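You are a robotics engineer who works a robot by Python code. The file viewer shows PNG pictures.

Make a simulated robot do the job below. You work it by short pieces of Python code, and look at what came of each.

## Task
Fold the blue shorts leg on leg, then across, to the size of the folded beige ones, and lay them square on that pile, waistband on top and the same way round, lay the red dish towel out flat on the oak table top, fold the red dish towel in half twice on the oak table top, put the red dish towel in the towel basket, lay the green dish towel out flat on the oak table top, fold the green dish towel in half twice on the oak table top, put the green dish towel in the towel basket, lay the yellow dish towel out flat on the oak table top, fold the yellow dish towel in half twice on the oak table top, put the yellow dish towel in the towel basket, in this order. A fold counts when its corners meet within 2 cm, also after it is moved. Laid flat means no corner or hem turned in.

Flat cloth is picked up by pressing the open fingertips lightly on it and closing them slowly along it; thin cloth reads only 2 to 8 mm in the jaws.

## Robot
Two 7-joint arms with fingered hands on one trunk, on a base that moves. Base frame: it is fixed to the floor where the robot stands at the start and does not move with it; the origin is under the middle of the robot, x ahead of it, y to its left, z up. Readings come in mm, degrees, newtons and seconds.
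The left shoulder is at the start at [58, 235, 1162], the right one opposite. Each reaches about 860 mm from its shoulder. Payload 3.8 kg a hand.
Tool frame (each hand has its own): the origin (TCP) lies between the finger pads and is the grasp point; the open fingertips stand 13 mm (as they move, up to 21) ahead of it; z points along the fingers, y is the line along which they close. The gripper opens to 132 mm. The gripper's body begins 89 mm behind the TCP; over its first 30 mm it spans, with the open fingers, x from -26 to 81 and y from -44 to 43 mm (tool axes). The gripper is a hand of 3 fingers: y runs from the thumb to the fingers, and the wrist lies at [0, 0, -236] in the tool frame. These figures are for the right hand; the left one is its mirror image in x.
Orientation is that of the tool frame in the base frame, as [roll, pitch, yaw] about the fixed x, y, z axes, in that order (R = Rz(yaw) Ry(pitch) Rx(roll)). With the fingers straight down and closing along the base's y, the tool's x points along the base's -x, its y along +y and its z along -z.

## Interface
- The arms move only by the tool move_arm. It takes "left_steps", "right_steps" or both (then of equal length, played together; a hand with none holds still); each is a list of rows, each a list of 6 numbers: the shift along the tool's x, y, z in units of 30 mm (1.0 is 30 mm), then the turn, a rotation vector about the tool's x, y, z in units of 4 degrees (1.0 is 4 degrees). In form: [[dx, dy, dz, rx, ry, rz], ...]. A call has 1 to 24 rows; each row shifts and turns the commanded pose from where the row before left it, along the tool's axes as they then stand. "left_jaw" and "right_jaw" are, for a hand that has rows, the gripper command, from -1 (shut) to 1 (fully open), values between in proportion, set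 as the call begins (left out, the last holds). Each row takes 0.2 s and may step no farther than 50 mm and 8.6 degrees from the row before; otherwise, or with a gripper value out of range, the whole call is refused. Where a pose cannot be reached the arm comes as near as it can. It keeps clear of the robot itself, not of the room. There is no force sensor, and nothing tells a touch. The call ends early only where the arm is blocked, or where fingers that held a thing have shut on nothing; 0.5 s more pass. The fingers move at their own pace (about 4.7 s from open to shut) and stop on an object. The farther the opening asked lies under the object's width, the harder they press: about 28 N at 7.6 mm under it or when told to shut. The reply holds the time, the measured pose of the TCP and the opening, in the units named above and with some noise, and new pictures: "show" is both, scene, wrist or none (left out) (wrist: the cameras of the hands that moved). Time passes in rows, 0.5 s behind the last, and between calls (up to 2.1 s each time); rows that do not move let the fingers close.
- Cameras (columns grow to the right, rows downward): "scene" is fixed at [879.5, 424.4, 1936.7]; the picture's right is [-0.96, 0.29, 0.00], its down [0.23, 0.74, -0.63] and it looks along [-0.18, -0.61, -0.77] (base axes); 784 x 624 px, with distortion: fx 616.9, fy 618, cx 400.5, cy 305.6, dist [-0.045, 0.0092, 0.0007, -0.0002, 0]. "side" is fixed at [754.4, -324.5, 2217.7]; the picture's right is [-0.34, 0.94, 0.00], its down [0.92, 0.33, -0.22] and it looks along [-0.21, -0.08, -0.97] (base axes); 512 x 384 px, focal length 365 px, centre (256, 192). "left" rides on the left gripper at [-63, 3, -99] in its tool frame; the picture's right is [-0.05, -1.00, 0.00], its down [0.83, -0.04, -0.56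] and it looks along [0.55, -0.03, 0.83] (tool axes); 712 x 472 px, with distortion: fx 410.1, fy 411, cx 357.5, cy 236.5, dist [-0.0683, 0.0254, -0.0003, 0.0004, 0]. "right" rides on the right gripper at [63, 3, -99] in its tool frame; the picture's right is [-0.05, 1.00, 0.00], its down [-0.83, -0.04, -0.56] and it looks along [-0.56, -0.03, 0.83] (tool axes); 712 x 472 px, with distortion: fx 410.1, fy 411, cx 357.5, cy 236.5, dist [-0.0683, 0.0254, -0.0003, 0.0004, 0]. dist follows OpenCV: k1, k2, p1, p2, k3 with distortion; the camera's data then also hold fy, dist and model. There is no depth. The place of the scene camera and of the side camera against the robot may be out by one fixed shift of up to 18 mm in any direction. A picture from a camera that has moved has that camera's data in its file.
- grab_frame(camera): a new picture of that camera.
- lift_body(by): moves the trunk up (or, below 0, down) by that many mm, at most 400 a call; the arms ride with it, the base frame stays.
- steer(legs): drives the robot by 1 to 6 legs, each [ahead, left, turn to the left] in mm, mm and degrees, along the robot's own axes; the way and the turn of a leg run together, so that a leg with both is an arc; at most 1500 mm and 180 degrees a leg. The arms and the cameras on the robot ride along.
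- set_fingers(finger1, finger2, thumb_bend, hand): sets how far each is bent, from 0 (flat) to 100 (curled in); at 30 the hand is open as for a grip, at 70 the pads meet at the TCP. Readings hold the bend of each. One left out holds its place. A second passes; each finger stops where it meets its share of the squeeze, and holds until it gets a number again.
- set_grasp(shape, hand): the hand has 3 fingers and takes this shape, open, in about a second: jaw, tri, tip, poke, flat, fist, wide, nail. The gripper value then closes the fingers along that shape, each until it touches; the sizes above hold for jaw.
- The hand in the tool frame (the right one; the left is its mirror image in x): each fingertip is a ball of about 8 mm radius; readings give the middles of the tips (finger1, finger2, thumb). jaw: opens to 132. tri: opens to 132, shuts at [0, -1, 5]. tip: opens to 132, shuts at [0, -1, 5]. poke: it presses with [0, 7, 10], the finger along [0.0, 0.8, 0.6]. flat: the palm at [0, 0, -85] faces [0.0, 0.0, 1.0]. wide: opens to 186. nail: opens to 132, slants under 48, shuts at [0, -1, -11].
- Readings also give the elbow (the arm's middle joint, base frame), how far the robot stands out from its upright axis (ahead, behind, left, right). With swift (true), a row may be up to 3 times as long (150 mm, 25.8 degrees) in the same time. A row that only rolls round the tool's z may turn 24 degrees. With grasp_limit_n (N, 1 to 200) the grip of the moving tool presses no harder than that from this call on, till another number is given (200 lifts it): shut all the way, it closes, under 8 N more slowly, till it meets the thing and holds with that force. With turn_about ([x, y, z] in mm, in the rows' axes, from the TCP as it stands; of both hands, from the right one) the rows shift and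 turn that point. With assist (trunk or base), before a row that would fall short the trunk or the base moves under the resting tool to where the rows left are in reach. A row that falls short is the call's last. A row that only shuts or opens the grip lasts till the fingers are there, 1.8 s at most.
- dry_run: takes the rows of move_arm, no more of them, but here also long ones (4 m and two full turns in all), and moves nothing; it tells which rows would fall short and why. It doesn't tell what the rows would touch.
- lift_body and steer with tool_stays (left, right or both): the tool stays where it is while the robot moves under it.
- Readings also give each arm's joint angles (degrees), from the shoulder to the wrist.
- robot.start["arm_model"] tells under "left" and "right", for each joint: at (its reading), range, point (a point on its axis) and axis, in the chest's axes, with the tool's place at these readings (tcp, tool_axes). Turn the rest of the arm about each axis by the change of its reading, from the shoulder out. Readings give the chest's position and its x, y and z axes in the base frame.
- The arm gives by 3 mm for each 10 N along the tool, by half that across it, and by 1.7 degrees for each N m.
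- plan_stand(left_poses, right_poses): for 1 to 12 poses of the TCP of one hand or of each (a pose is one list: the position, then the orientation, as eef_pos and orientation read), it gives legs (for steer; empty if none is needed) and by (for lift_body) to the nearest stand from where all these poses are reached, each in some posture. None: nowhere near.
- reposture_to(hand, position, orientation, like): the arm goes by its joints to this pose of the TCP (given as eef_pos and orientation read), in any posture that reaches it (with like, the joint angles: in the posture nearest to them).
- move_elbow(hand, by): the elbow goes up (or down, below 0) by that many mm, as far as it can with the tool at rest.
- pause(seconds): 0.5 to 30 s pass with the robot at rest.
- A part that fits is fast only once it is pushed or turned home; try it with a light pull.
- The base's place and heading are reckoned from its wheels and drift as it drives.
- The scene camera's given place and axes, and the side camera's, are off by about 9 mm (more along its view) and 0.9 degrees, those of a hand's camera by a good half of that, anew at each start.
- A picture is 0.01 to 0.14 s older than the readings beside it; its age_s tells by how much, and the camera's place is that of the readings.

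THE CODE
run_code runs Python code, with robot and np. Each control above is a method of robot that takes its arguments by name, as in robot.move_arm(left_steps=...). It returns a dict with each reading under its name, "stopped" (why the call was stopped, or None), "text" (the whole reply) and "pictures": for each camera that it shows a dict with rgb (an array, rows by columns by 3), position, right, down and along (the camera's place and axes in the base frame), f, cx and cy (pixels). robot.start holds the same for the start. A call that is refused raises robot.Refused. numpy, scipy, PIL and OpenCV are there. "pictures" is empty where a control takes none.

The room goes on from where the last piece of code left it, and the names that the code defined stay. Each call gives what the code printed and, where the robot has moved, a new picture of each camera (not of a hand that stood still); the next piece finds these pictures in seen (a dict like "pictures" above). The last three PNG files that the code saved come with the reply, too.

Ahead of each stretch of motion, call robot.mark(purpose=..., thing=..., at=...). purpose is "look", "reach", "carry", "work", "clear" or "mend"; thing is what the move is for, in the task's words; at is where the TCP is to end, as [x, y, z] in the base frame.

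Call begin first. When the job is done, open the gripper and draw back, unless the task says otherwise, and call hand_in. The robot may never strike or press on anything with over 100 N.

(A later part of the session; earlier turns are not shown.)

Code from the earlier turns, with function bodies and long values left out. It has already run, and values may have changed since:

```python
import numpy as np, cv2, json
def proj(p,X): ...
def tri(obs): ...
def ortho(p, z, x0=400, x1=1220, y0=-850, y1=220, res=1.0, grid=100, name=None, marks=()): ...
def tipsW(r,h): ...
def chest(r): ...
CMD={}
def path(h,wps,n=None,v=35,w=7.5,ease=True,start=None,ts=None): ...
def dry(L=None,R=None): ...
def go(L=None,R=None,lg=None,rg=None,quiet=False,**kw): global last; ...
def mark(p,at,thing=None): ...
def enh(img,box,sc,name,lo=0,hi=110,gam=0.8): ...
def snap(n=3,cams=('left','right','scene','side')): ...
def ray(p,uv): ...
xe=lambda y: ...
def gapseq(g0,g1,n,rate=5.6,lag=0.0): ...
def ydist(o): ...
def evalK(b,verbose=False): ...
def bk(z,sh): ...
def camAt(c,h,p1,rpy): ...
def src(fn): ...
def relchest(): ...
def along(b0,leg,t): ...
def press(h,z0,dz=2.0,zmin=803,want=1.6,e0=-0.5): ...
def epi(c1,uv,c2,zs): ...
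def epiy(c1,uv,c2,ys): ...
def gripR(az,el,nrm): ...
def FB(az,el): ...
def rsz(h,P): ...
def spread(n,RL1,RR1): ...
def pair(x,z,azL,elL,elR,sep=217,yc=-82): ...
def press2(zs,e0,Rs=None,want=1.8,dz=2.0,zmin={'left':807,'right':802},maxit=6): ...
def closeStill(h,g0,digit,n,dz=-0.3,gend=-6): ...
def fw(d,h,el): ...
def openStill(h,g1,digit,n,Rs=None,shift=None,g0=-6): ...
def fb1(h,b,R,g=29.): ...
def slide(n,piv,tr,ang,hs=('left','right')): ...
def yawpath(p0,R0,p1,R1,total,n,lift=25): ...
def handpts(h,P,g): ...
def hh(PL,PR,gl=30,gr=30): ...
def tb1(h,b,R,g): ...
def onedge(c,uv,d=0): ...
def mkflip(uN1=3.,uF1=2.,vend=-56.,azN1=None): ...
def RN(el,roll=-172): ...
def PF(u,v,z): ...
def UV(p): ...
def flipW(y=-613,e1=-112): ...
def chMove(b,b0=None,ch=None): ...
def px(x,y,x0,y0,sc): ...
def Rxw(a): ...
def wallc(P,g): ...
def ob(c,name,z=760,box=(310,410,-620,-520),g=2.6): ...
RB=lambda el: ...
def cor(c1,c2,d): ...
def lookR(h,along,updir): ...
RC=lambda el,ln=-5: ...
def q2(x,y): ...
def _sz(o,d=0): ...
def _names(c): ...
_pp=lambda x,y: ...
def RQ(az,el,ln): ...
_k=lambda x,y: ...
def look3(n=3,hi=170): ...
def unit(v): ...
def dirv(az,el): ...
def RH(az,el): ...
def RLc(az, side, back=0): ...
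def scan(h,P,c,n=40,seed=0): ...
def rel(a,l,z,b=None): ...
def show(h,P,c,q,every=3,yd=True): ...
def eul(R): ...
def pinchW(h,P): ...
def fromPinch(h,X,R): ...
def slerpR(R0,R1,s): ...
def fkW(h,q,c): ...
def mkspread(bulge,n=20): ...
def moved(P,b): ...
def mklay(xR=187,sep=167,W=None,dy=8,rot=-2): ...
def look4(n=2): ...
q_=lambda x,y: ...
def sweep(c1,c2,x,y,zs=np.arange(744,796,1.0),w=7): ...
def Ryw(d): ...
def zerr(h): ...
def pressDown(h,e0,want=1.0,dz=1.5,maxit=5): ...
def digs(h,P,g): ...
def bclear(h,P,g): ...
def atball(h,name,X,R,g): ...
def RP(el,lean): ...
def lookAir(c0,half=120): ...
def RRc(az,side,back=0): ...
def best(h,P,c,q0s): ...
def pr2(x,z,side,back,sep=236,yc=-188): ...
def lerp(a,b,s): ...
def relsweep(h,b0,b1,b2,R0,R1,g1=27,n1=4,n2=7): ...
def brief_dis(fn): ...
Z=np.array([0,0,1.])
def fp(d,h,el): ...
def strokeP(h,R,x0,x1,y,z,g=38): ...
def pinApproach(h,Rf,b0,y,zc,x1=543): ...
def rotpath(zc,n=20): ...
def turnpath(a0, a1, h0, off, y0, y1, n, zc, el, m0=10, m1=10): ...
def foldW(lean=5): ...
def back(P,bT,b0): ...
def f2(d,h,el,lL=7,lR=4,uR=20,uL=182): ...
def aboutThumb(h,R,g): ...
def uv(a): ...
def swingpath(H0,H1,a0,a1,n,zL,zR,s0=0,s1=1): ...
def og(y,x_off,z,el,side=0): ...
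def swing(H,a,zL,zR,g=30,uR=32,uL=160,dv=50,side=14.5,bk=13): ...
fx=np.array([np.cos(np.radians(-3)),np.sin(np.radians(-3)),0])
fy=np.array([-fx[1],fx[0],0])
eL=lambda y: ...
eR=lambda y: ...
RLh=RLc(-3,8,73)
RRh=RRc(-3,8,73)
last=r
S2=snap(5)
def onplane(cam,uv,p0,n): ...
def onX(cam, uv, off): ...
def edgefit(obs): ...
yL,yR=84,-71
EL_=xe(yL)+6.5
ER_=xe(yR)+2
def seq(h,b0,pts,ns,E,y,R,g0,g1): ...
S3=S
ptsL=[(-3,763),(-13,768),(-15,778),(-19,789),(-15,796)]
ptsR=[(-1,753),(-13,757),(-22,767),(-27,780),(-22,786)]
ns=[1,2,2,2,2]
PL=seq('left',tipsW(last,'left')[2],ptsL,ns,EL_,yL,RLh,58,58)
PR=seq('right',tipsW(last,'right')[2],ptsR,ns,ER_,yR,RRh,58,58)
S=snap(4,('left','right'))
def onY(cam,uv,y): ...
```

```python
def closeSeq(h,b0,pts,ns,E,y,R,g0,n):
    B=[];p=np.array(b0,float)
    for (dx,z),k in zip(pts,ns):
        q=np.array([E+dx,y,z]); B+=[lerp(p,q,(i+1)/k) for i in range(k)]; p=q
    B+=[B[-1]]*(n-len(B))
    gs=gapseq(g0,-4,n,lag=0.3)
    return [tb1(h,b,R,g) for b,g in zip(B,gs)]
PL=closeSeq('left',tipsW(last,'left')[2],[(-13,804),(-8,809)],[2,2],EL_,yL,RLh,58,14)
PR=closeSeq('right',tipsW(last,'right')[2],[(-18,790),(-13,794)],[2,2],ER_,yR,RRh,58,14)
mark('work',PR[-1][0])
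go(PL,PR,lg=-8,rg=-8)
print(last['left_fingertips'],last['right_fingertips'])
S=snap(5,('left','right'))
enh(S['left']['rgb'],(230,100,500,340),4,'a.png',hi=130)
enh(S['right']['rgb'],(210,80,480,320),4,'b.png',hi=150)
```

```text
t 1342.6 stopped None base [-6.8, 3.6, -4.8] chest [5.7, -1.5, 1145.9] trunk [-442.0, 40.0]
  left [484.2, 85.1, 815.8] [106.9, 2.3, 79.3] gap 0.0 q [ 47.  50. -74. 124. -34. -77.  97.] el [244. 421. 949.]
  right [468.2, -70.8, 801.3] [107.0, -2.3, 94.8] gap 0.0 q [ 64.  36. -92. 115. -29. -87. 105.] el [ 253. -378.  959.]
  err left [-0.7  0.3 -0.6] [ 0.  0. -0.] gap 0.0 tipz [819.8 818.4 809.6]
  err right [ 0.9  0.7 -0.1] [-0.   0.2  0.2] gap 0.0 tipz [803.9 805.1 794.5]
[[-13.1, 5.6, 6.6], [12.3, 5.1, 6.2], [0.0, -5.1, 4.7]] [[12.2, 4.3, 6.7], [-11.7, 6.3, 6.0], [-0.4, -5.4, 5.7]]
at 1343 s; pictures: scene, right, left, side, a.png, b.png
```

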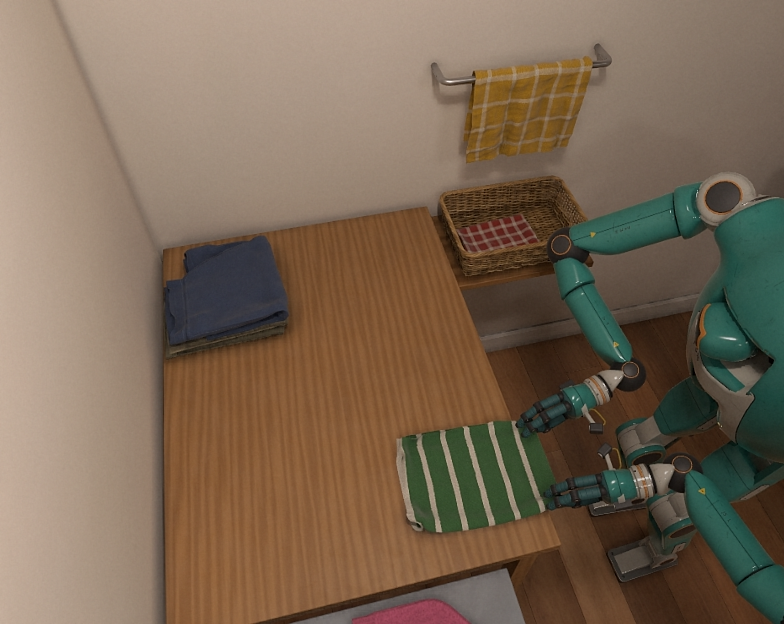

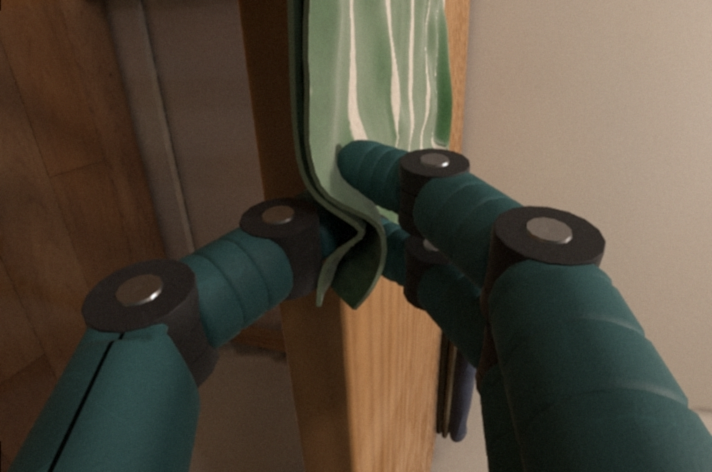

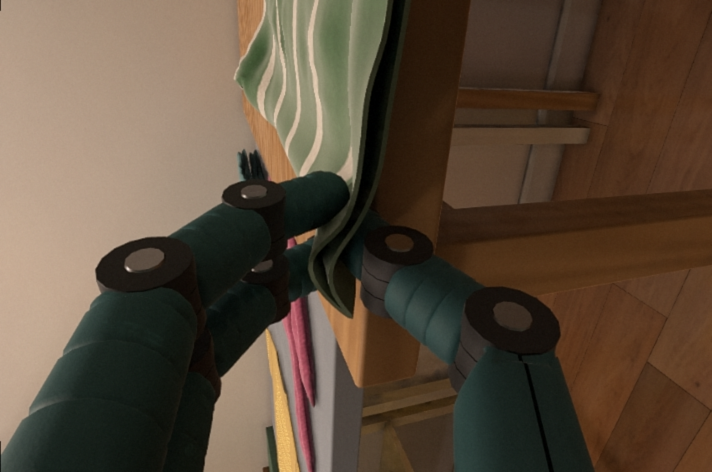

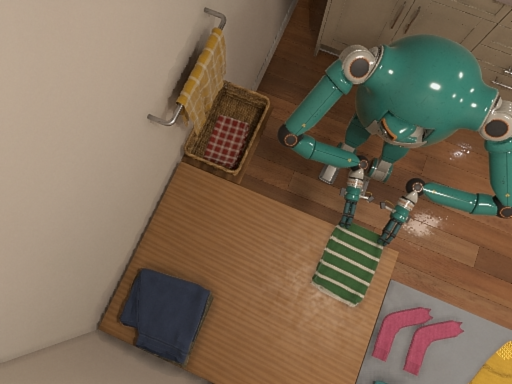

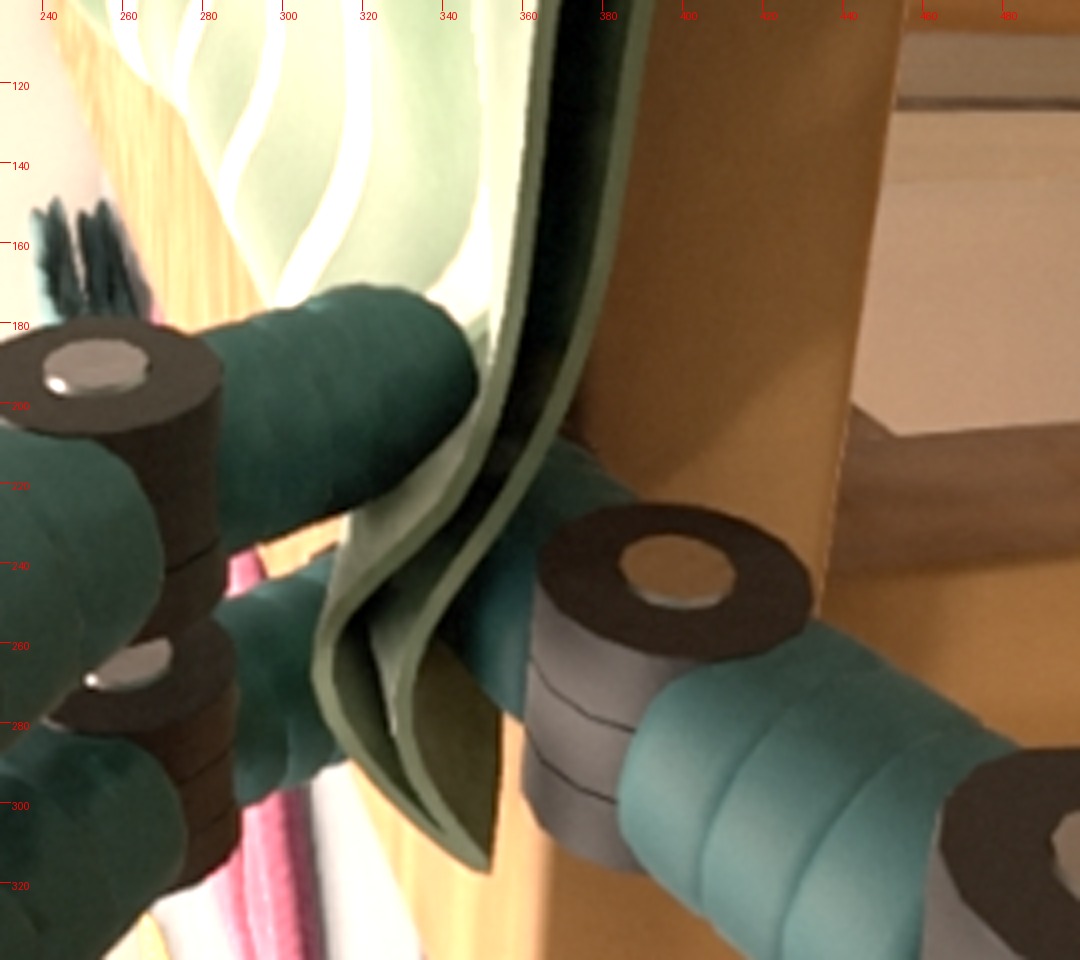

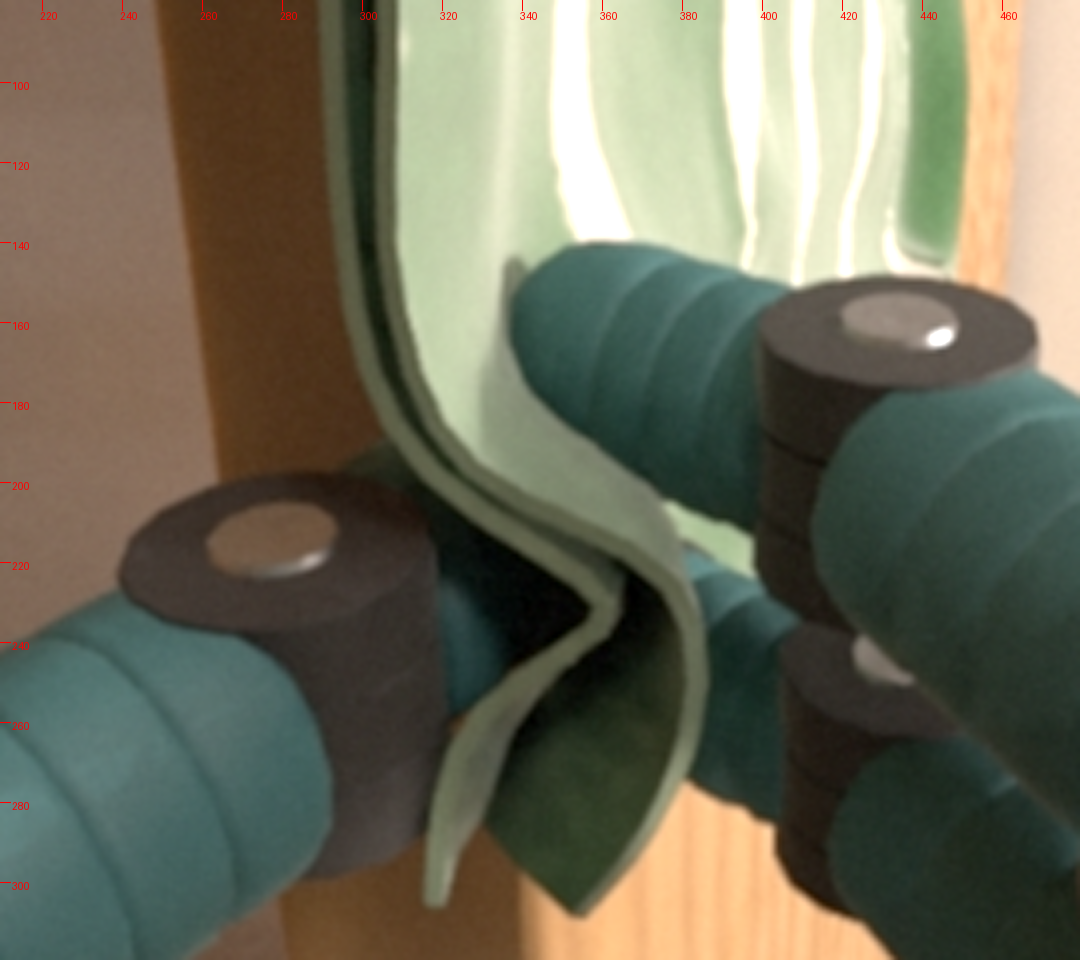

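```python
pL0=pinchW('left',CMD['left']); pR0=pinchW('right',CMD['right']); print(pL0,pR0,np.linalg.norm((pL0-pR0)[:2]))
EL0=np.array([xe(84)+6.5,84,0]); ER0=np.array([xe(-70.5)+2,-70.5,0])
def PP(d,h,bk,side=8.5,dL=0,dR=0,yo=0):
    s=np.clip((73-bk)/50,0,1)
    return (fromPinch('left',EL0+fx*(d+dL)+fy*yo+Z*(800.5+3*s+h),RLc(-3,side,bk)),fromPinch('right',ER0+fx*(d+dR)+fy*yo+Z*(791+6*s+h),RRc(-3,side,bk)))
Wl=[PP(5,50,66),PP(25,130,50),PP(20,220,38),PP(0,292,32)]
PL=path('left',[w[0] for w in Wl],n=14); PR=path('right',[w[1] for w in Wl],n=14)
print(rsz('left',PL),hh(PL,PR,0,0))
c=chest(last); qL=np.array(last['left_joint angles'],float); qR=np.array(last['right_joint angles'],float)
W2=[PP(-25,285,32),PP(-22,245,32),PP(40,235,30),PP(100,200,28),PP(160,150,26),PP(208,120,25),PP(150,85,32),PP(100,62,42),PP(55,32,54),PP(23,20,58)]
show('left',PL+path('left',[w[0] for w in W2],n=24,start=PL[-1]),c,qL,every=4); show('right',PR+path('right',[w[1] for w in W2],n=24,start=PR[-1]),c,qR,every=4)
print(dry(PL,PR))
```

```text
[489.1  83.9 813.5] [472.8 -71.  799.7] 155.70145989483083
([11, 22, 22, 23, 23, 22, 22, 22, 23, 22, 22, 22, 23, 11], [2.0, 4.0, 4.2, 4.2, 4.2, 4.2, 3.0, 2.9, 2.9, 2.9, 1.9, 1.8, 1.8, 0.9]) [17, 18, 18, 18, 18, 17, 17, 17, 17, 17, 17, 16, 16, 16]
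l 3 0.0 [ 60.  57. -63. 134.   3. -81.  87.] el [ 292.  428. 1017.] tcp [509.  84. 891.] 745 (798, 1148, 857)
l 7 0.2 [ 76.  61. -50. 132.  43. -87.  81.] el [ 327.  420. 1095.] tcp [517.  84. 980.] 741 (780, 1142, 857)
l 11 0.1 [ 89.  62. -42. 125.  69. -96.  76.] el [ 344.  405. 1155.] tcp [ 505.   84. 1068.] 740 (780, 1127, 857)
l 15 0.0 [  92.   62.  -40.  129.   76. -100.   81.] el [ 343.  405. 1171.] tcp [ 469.   86. 1085.] 737 (782, 1127, 857)
l 19 0.1 [ 87.  59. -44. 116.  69. -93.  70.] el [ 349.  395. 1141.] tcp [ 536.   83. 1043.] 744 (779, 1118, 857)
l 23 0.1 [ 86.  52. -48.  97.  65. -85.  58.] el [ 363.  366. 1118.] tcp [616.  78. 991.] 760 (778, 1090, 857)
l 27 0.0 [ 88.  42. -52.  69.  64. -76.  43.] el [ 380.  311. 1102.] tcp [699.  74. 934.] 784 (787, 1036, 857)
l 31 0.0 [ 75.  50. -54.  99.  48. -71.  62.] el [ 345.  376. 1059.] tcp [630.  78. 886.] 765 (786, 1098, 857)
l 35 0.0 [ 57.  53. -60. 121.   7. -71.  82.] el [287. 416. 994.] tcp [548.  82. 838.] 755 (807, 1136, 857)
l 37 0.1 [ 51.  52. -63. 125.  -5. -73.  86.] el [265. 422. 972.] tcp [515.  84. 825.] 754 (814, 1141, 857)
r 3 0.2 [ 75.  42. -79. 125.   2. -86.  96.] el [ 285. -394. 1026.] tcp [494. -72. 878.] 248 (298, 326, 630)
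r 7 0.1 [ 87.  46. -64. 125.  39. -89.  88.] el [ 310. -395. 1104.] tcp [502. -72. 969.] 247 (268, 326, 630)
r 11 0.1 [ 98.  47. -53. 119.  64. -95.  82.] el [ 320. -384. 1166.] tcp [ 491.  -72. 1060.] 258 (267, 338, 630)
r 15 0.0 [101.  48. -51. 122.  71. -99.  87.] el [ 320. -382. 1183.] tcp [ 455.  -70. 1078.] 260 (268, 339, 630)
r 19 0.1 [ 96.  45. -54. 109.  66. -92.  76.] el [ 323. -377. 1153.] tcp [ 522.  -73. 1036.] 265 (275, 344, 630)
r 23 0.1 [ 94.  40. -57.  89.  63. -83.  62.] el [ 333. -352. 1130.] tcp [602. -78. 984.] 290 (305, 371, 630)
r 27 0.1 [ 95.  29. -59.  59.  64. -72.  45.] el [ 347. -292. 1114.] tcp [685. -82. 928.] 350 (366, 431, 630)
r 31 0.0 [ 84.  38. -64.  91.  46. -70.  68.] el [ 319. -358. 1069.] tcp [615. -78. 879.] 284 (314, 363, 630)
r 35 0.2 [ 70.  40. -73. 113.   7. -75.  90.] el [ 276. -388. 1001.] tcp [534. -74. 829.] 254 (315, 331, 630)
r 37 0.1 [ 66.  39. -77. 117.  -5. -79.  93.] el [ 260. -391.  978.] tcp [501. -72. 816.] 251 (325, 328, 630)
every row is in reach
True
at 1343 s; pictures: scene, side
```

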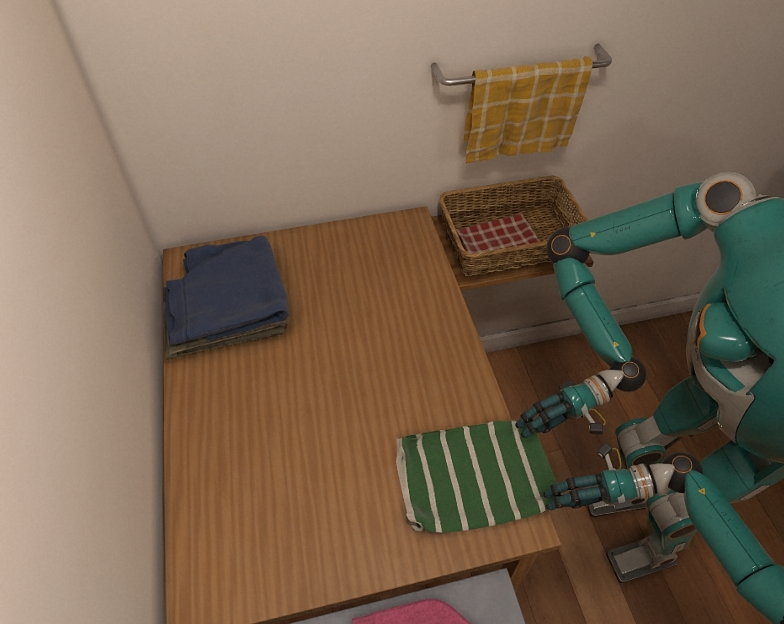

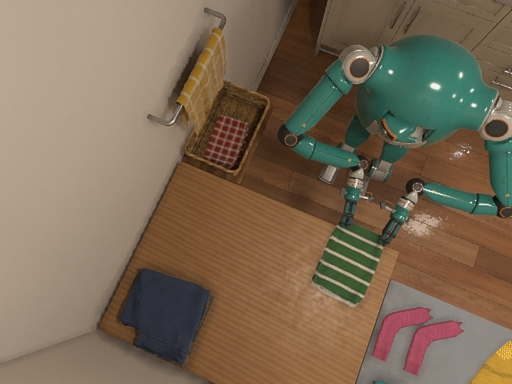

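```python
YO=-20
Wl=[PP(5,50,66),PP(25,130,50),PP(20,220,38,yo=-8),PP(0,285,32,yo=-16),PP(-26,288,32,yo=YO)]
PL=path('left',[w[0] for w in Wl],n=16); PR=path('right',[w[1] for w in Wl],n=16)
mark('work',PR[-1][0])
go(PL,PR)
print(last['left_fingertips'],last['right_fingertips'])
S=snap(5)
u0=np.array(proj(S['scene'],np.array([460,-10,950.]))).ravel(); print(u0)
enh(S['scene']['rgb'],(int(u0[0]-90),int(u0[1]-110),int(u0[0]+90),int(u0[1]+90)),5,'a.png',hi=200)
```

```text
t 1346.3 stopped None base [-6.8, 3.6, -4.8] chest [6.0, -1.2, 1145.8] trunk [-442.0, 40.0]
  left [466.5, 65.7, 1096.6] [147.5, 7.0, 82.3] gap 0.0 q [  98.   60.  -44.  127.   77. -100.   84.] el [ 352.  387. 1191.]
  right [452.9, -89.0, 1088.7] [147.6, -7.2, 91.6] gap 0.0 q [ 100.   51.  -48.  123.   74. -100.   85.] el [ 311. -399. 1186.]
  err left [-0.5 -0.5  0.7] [ 0.2 -0.2 -0.1] gap 0.0 tipz [1096.4 1092.6 1091. ]
  err right [ 0.2  0.8 -0.1] [ 0.  -0.1  0.1] gap 0.0 tipz [1087.4 1085.6 1082.5]
[[-12.4, 4.4, 4.9], [12.3, 5.1, 6.2], [0.4, -4.2, 3.9]] [[12.2, 5.2, 6.7], [-11.7, 6.3, 6.0], [0.3, -4.5, 4.6]]
[553.2 416.2]
at 1348 s; pictures: scene, right, left, side, a.png
```

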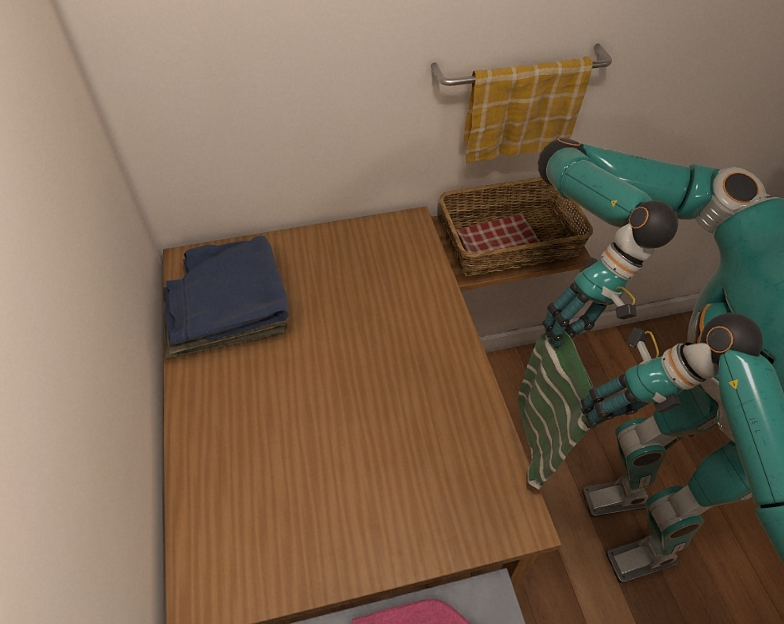

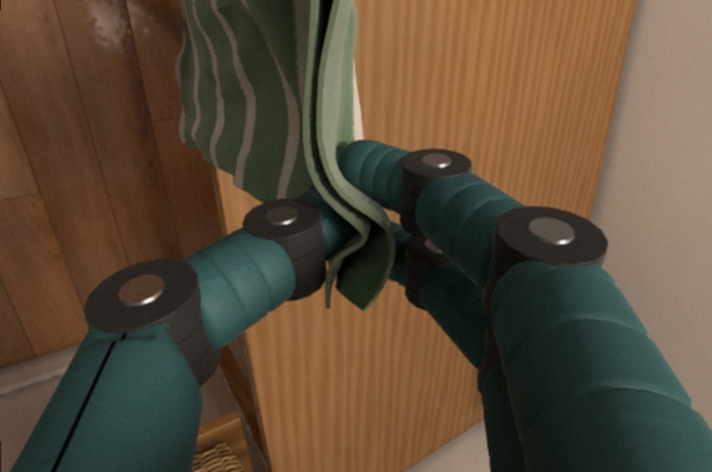

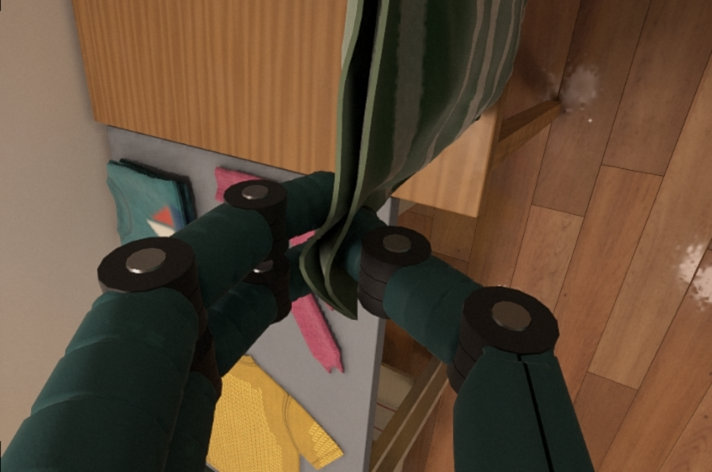

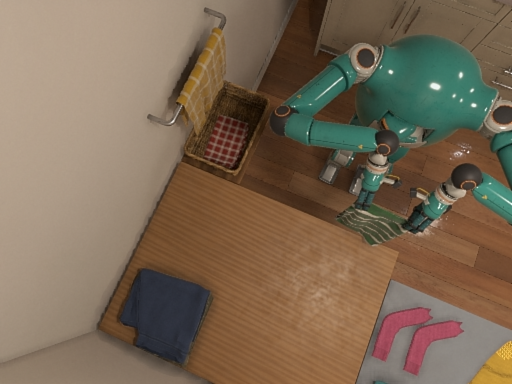

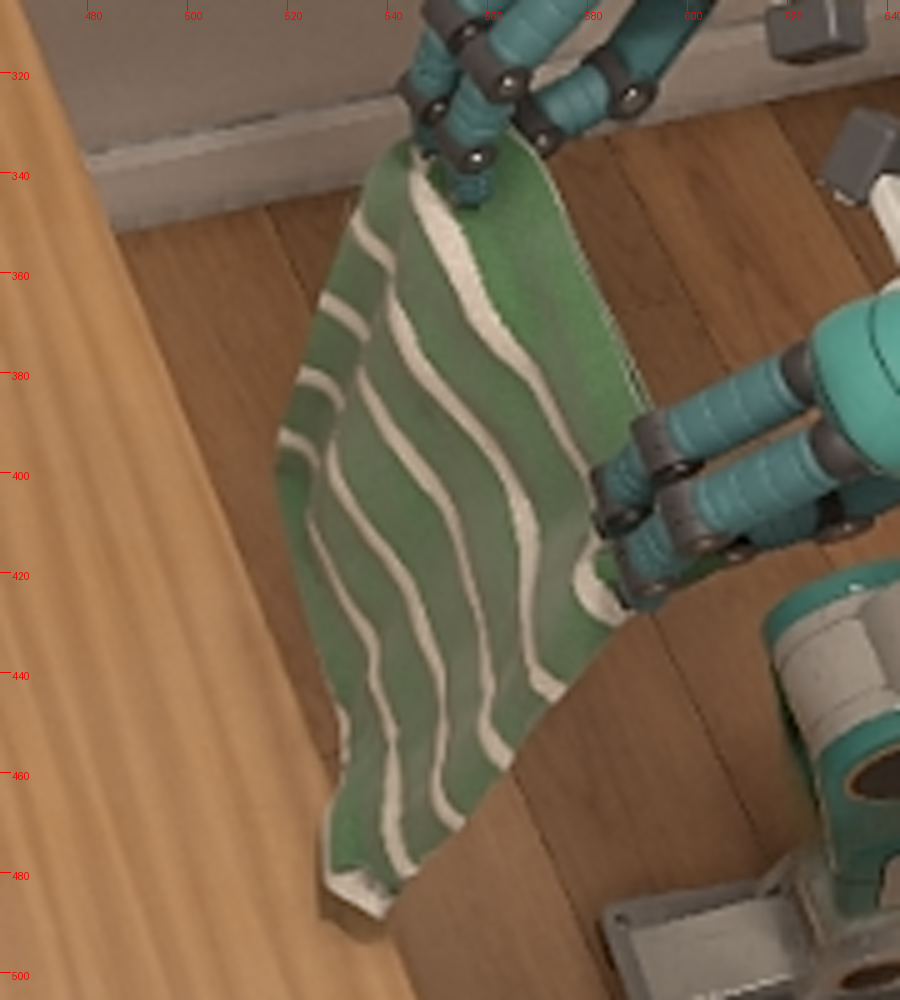

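```python
S=snap(8)
enh(S['side']['rgb'],(325,190,415,255),11,'a.png',hi=200)
enh(S['scene']['rgb'],(510,440,570,500),15,'b.png',hi=200)
enh(S['left']['rgb'],(340,0,560,220),4.5,'c.png',hi=130)
```

```text
at 1348 s; pictures: a.png, b.png, c.png
```

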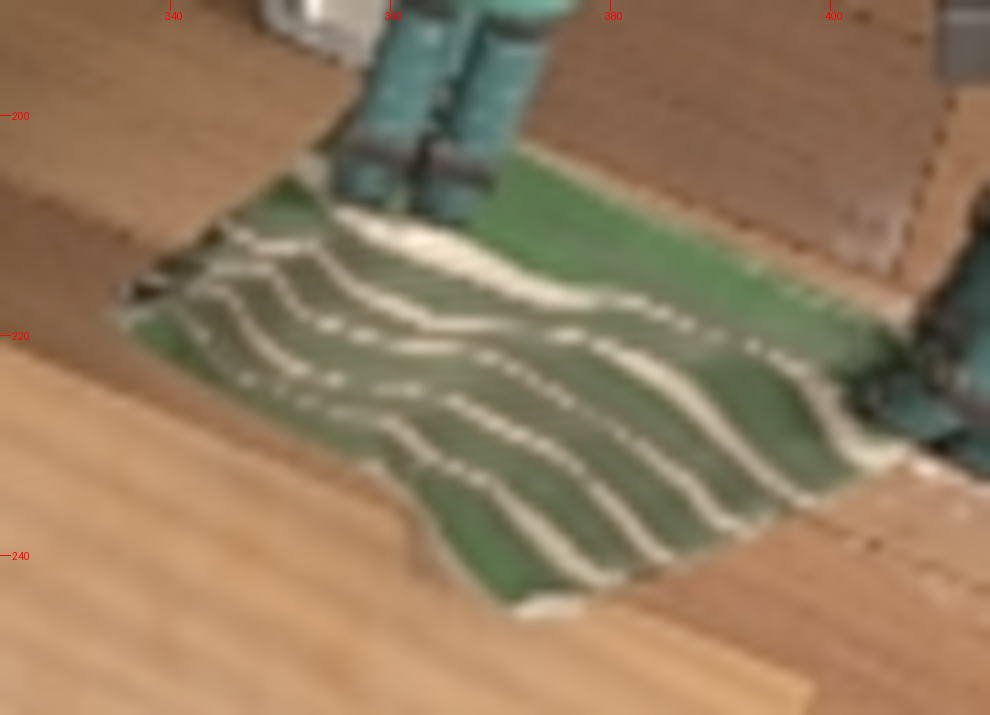

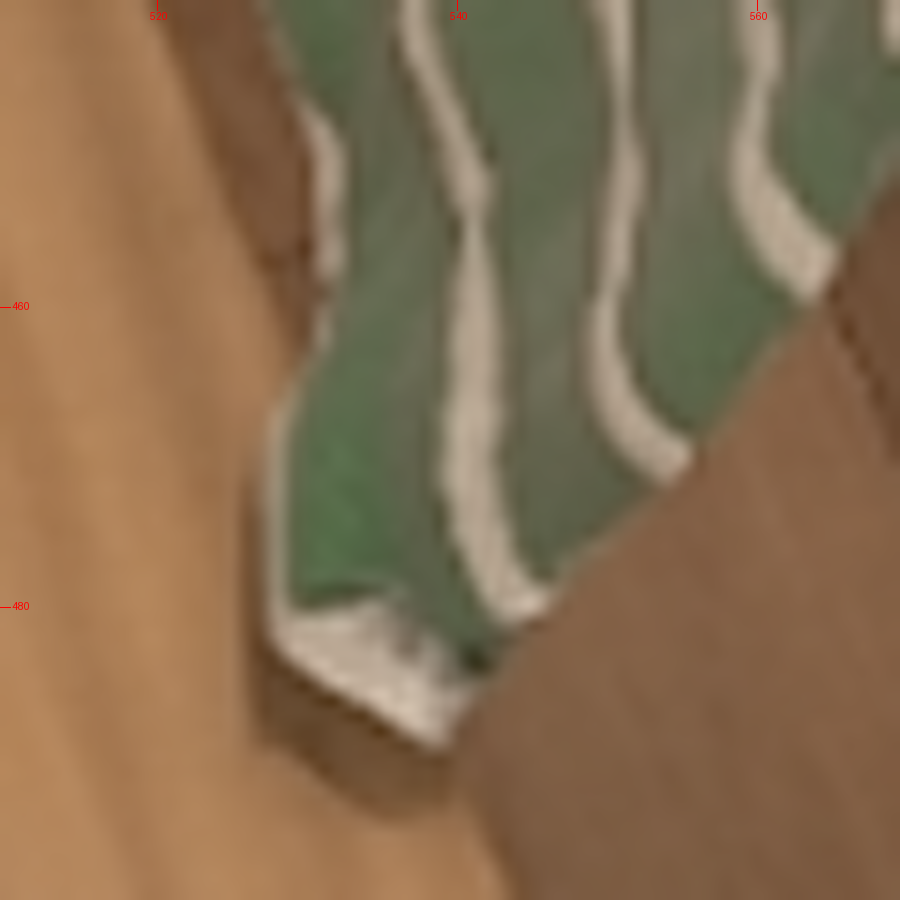

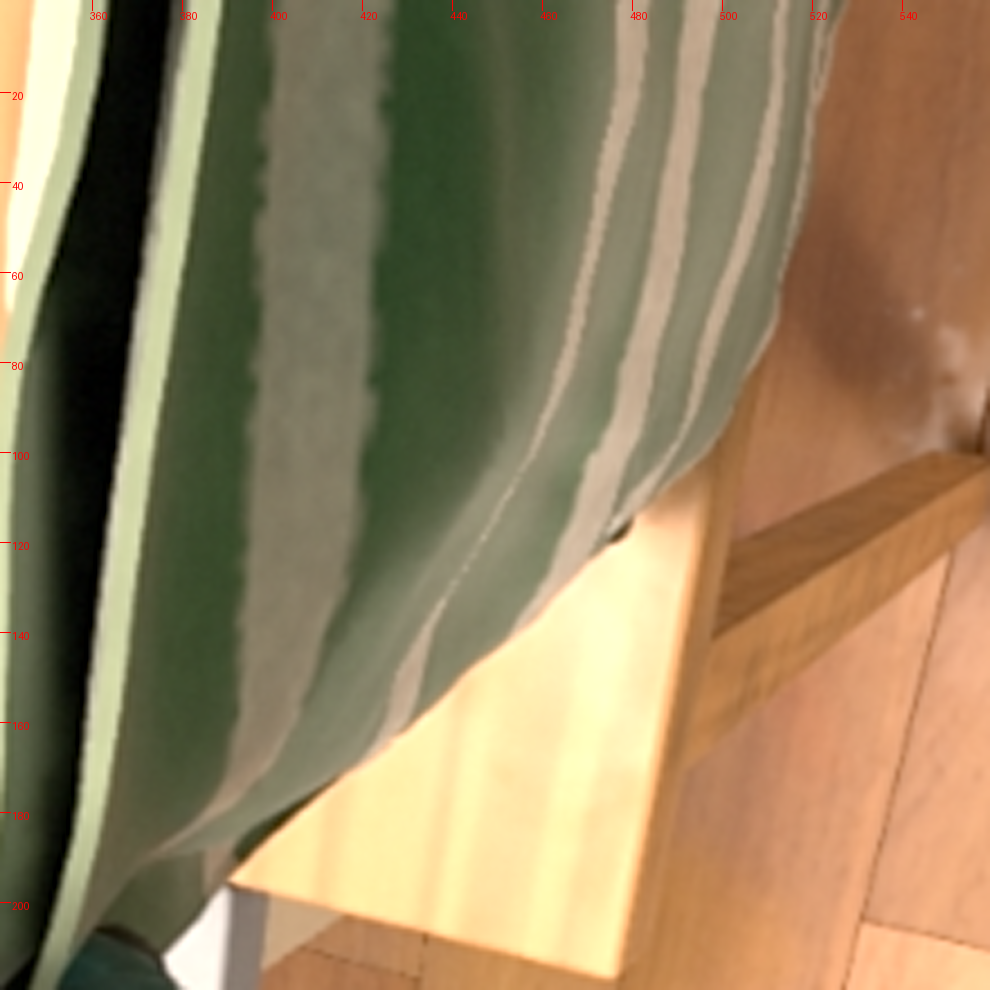

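```python
W2=[PP(-50,283,30,yo=YO),PP(-50,225,30,yo=YO),PP(-10,222,30,yo=YO),PP(45,215,29,yo=YO),PP(100,190,28,yo=YO),PP(150,150,26,yo=YO),PP(180,122,25,yo=YO)]
PL=path('left',[w[0] for w in W2],n=22); PR=path('right',[w[1] for w in W2],n=22)
print(rsz('left',PL),min(hh(PL,PR,0,0)))
if dry(PL,PR):
    go(PL,PR)
    S=snap(5)
    ortho(S['side'],803,x0=420,x1=720,y0=-170,y1=150,res=0.3,grid=20,name='a.png')
    ortho(S['scene'],803,x0=420,x1=720,y0=-170,y1=150,res=0.3,grid=20,name='b.png')
```

```text
([11, 14, 14, 22, 18, 6, 18, 20, 16, 17, 16, 16, 16, 17, 16, 16, 16, 17, 16, 16, 16, 8], [0.7, 1.3, 0.0, 0.0, 0.0, 0.0, 0.0, 0.0, 0.3, 0.3, 0.3, 0.3, 0.3, 0.3, 0.3, 0.5, 0.5, 0.5, 0.5, 0.4, 0.4, 0.2]) 16
every row is in reach
t 1353.2 stopped None base [-6.8, 3.6, -4.8] chest [5.6, -1.3, 1146.3] trunk [-442.0, 40.0]
  left [672.9, 55.0, 930.5] [154.7, 7.8, 83.5] gap 0.0 q [ 88.  43. -55.  77.  64. -76.  50.] el [ 379.  317. 1105.]
  right [659.0, -99.8, 924.0] [154.5, -7.9, 90.7] gap 0.0 q [ 93.  35. -61.  71.  65. -73.  50.] el [ 337. -331. 1113.]
  err left [-0.5 -0.4  0. ] [-0.1 -0.   0.1] gap 0.0 tipz [929.1 925.4 925.2]
  err right [-0.1  0.8  0. ] [ 0.2 -0.3  0.1] gap 0.0 tipz [921.9 919.7 918. ]
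at 1353 s; pictures: scene, right, left, side, a.png, b.png
```

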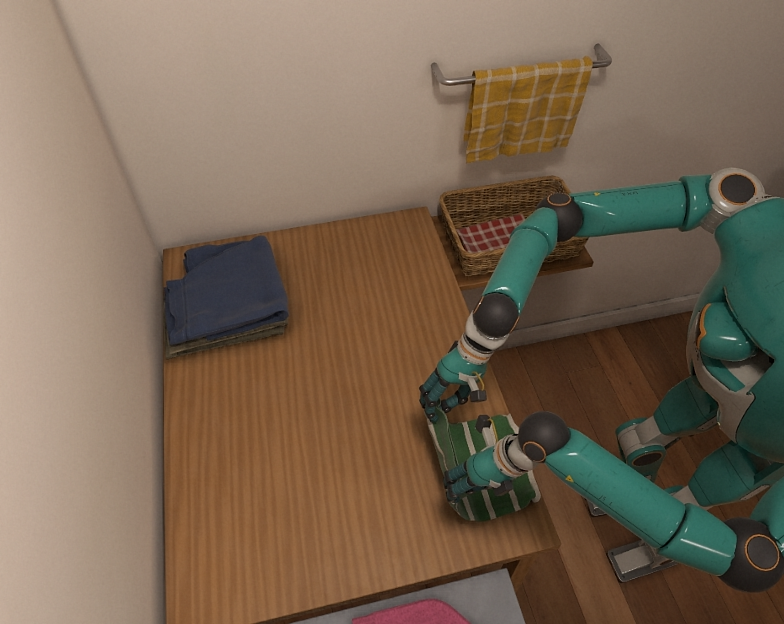

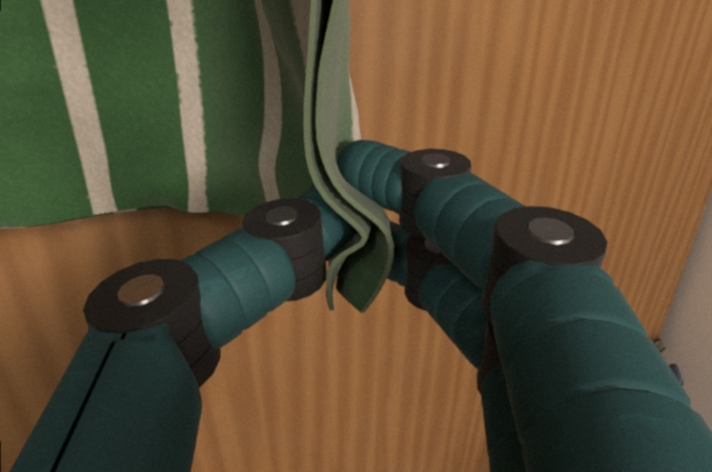

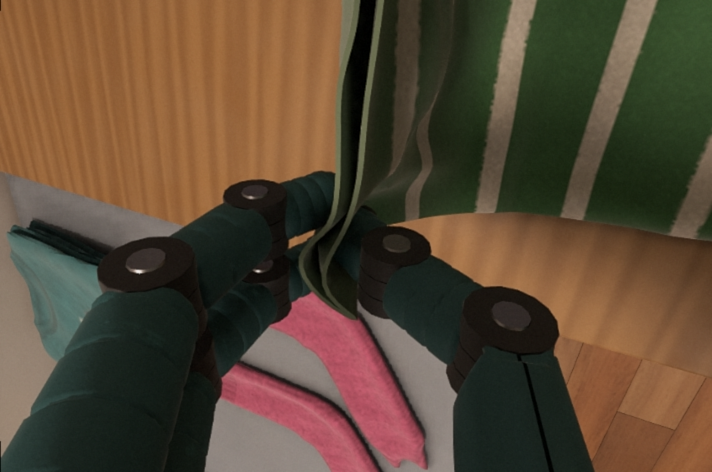

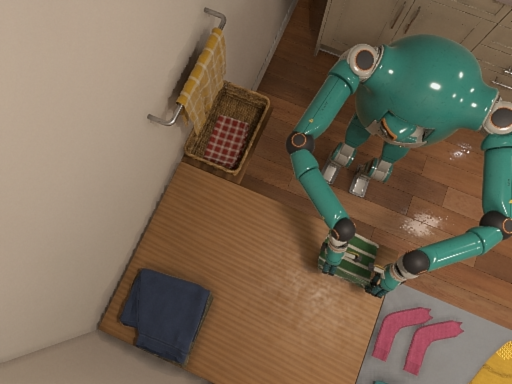

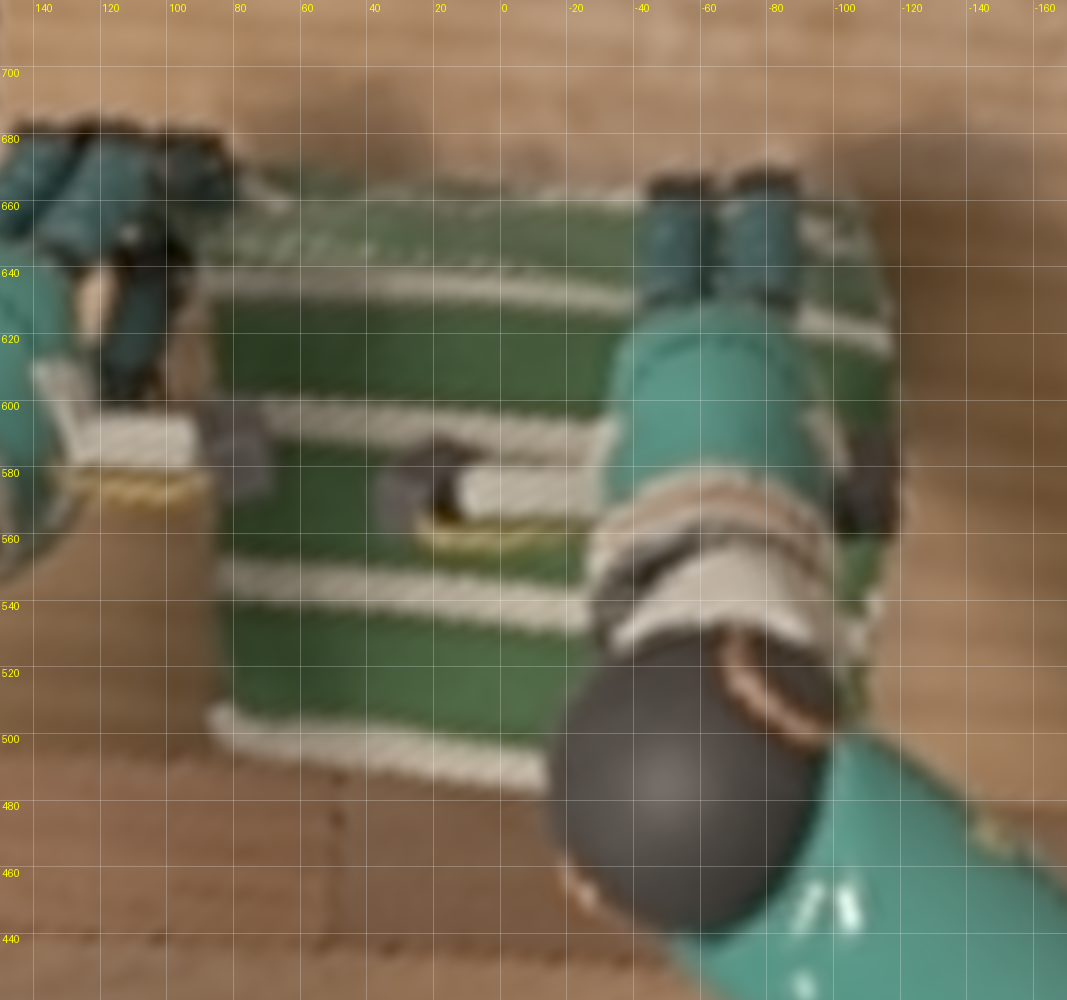

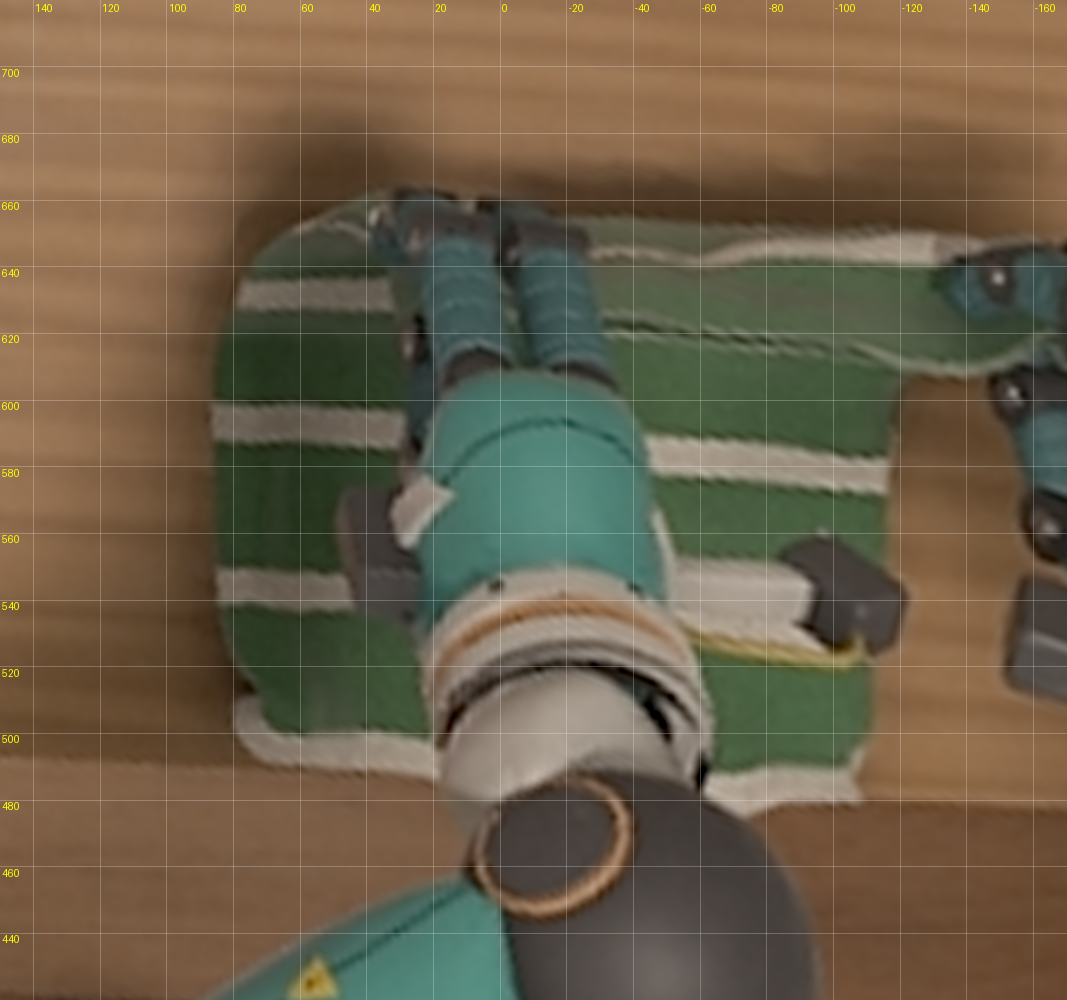

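```python
W3=[PP(165,100,28,yo=YO),PP(138,80,33,yo=YO),PP(95,60,42,yo=YO),PP(62,42,50,yo=YO)]
PL=path('left',[w[0] for w in W3],n=10); PR=path('right',[w[1] for w in W3],n=10)
go(PL,PR)
S=snap(5)
ortho(S['left'],805,x0=460,x1=680,y0=-20,y1=140,res=0.2,grid=20,name='a.png')
ortho(S['right'],797,x0=450,x1=670,y0=-170,y1=-10,res=0.2,grid=20,name='b.png')
ortho(S['side'],805,x0=420,x1=720,y0=-170,y1=150,res=0.3,grid=20,name='c.png')
```

```text
t 1355.8 stopped None base [-6.8, 3.6, -4.9] chest [5.7, -1.3, 1146.3] trunk [-442.0, 40.0]
  left [552.8, 60.6, 848.6] [129.9, 5.5, 80.4] gap 0.0 q [ 65.  52. -64. 119.  15. -73.  84.] el [ 316.  397. 1020.]
  right [539.6, -94.1, 839.6] [129.6, -5.4, 93.5] gap 0.0 q [ 71.  44. -71. 114.  14. -73.  87.] el [ 274. -405. 1018.]
  err left [-0.7 -1.1  0.4] [-0.   0.2 -0.1] gap 0.0 tipz [849.4 847.4 842.9]
  err right [0.3 0.2 0.2] [-0.  -0.1 -0. ] gap 0.0 tipz [839.5 839.5 834.2]
at 1357 s; pictures: scene, right, left, side, a.png, b.png, c.png
```

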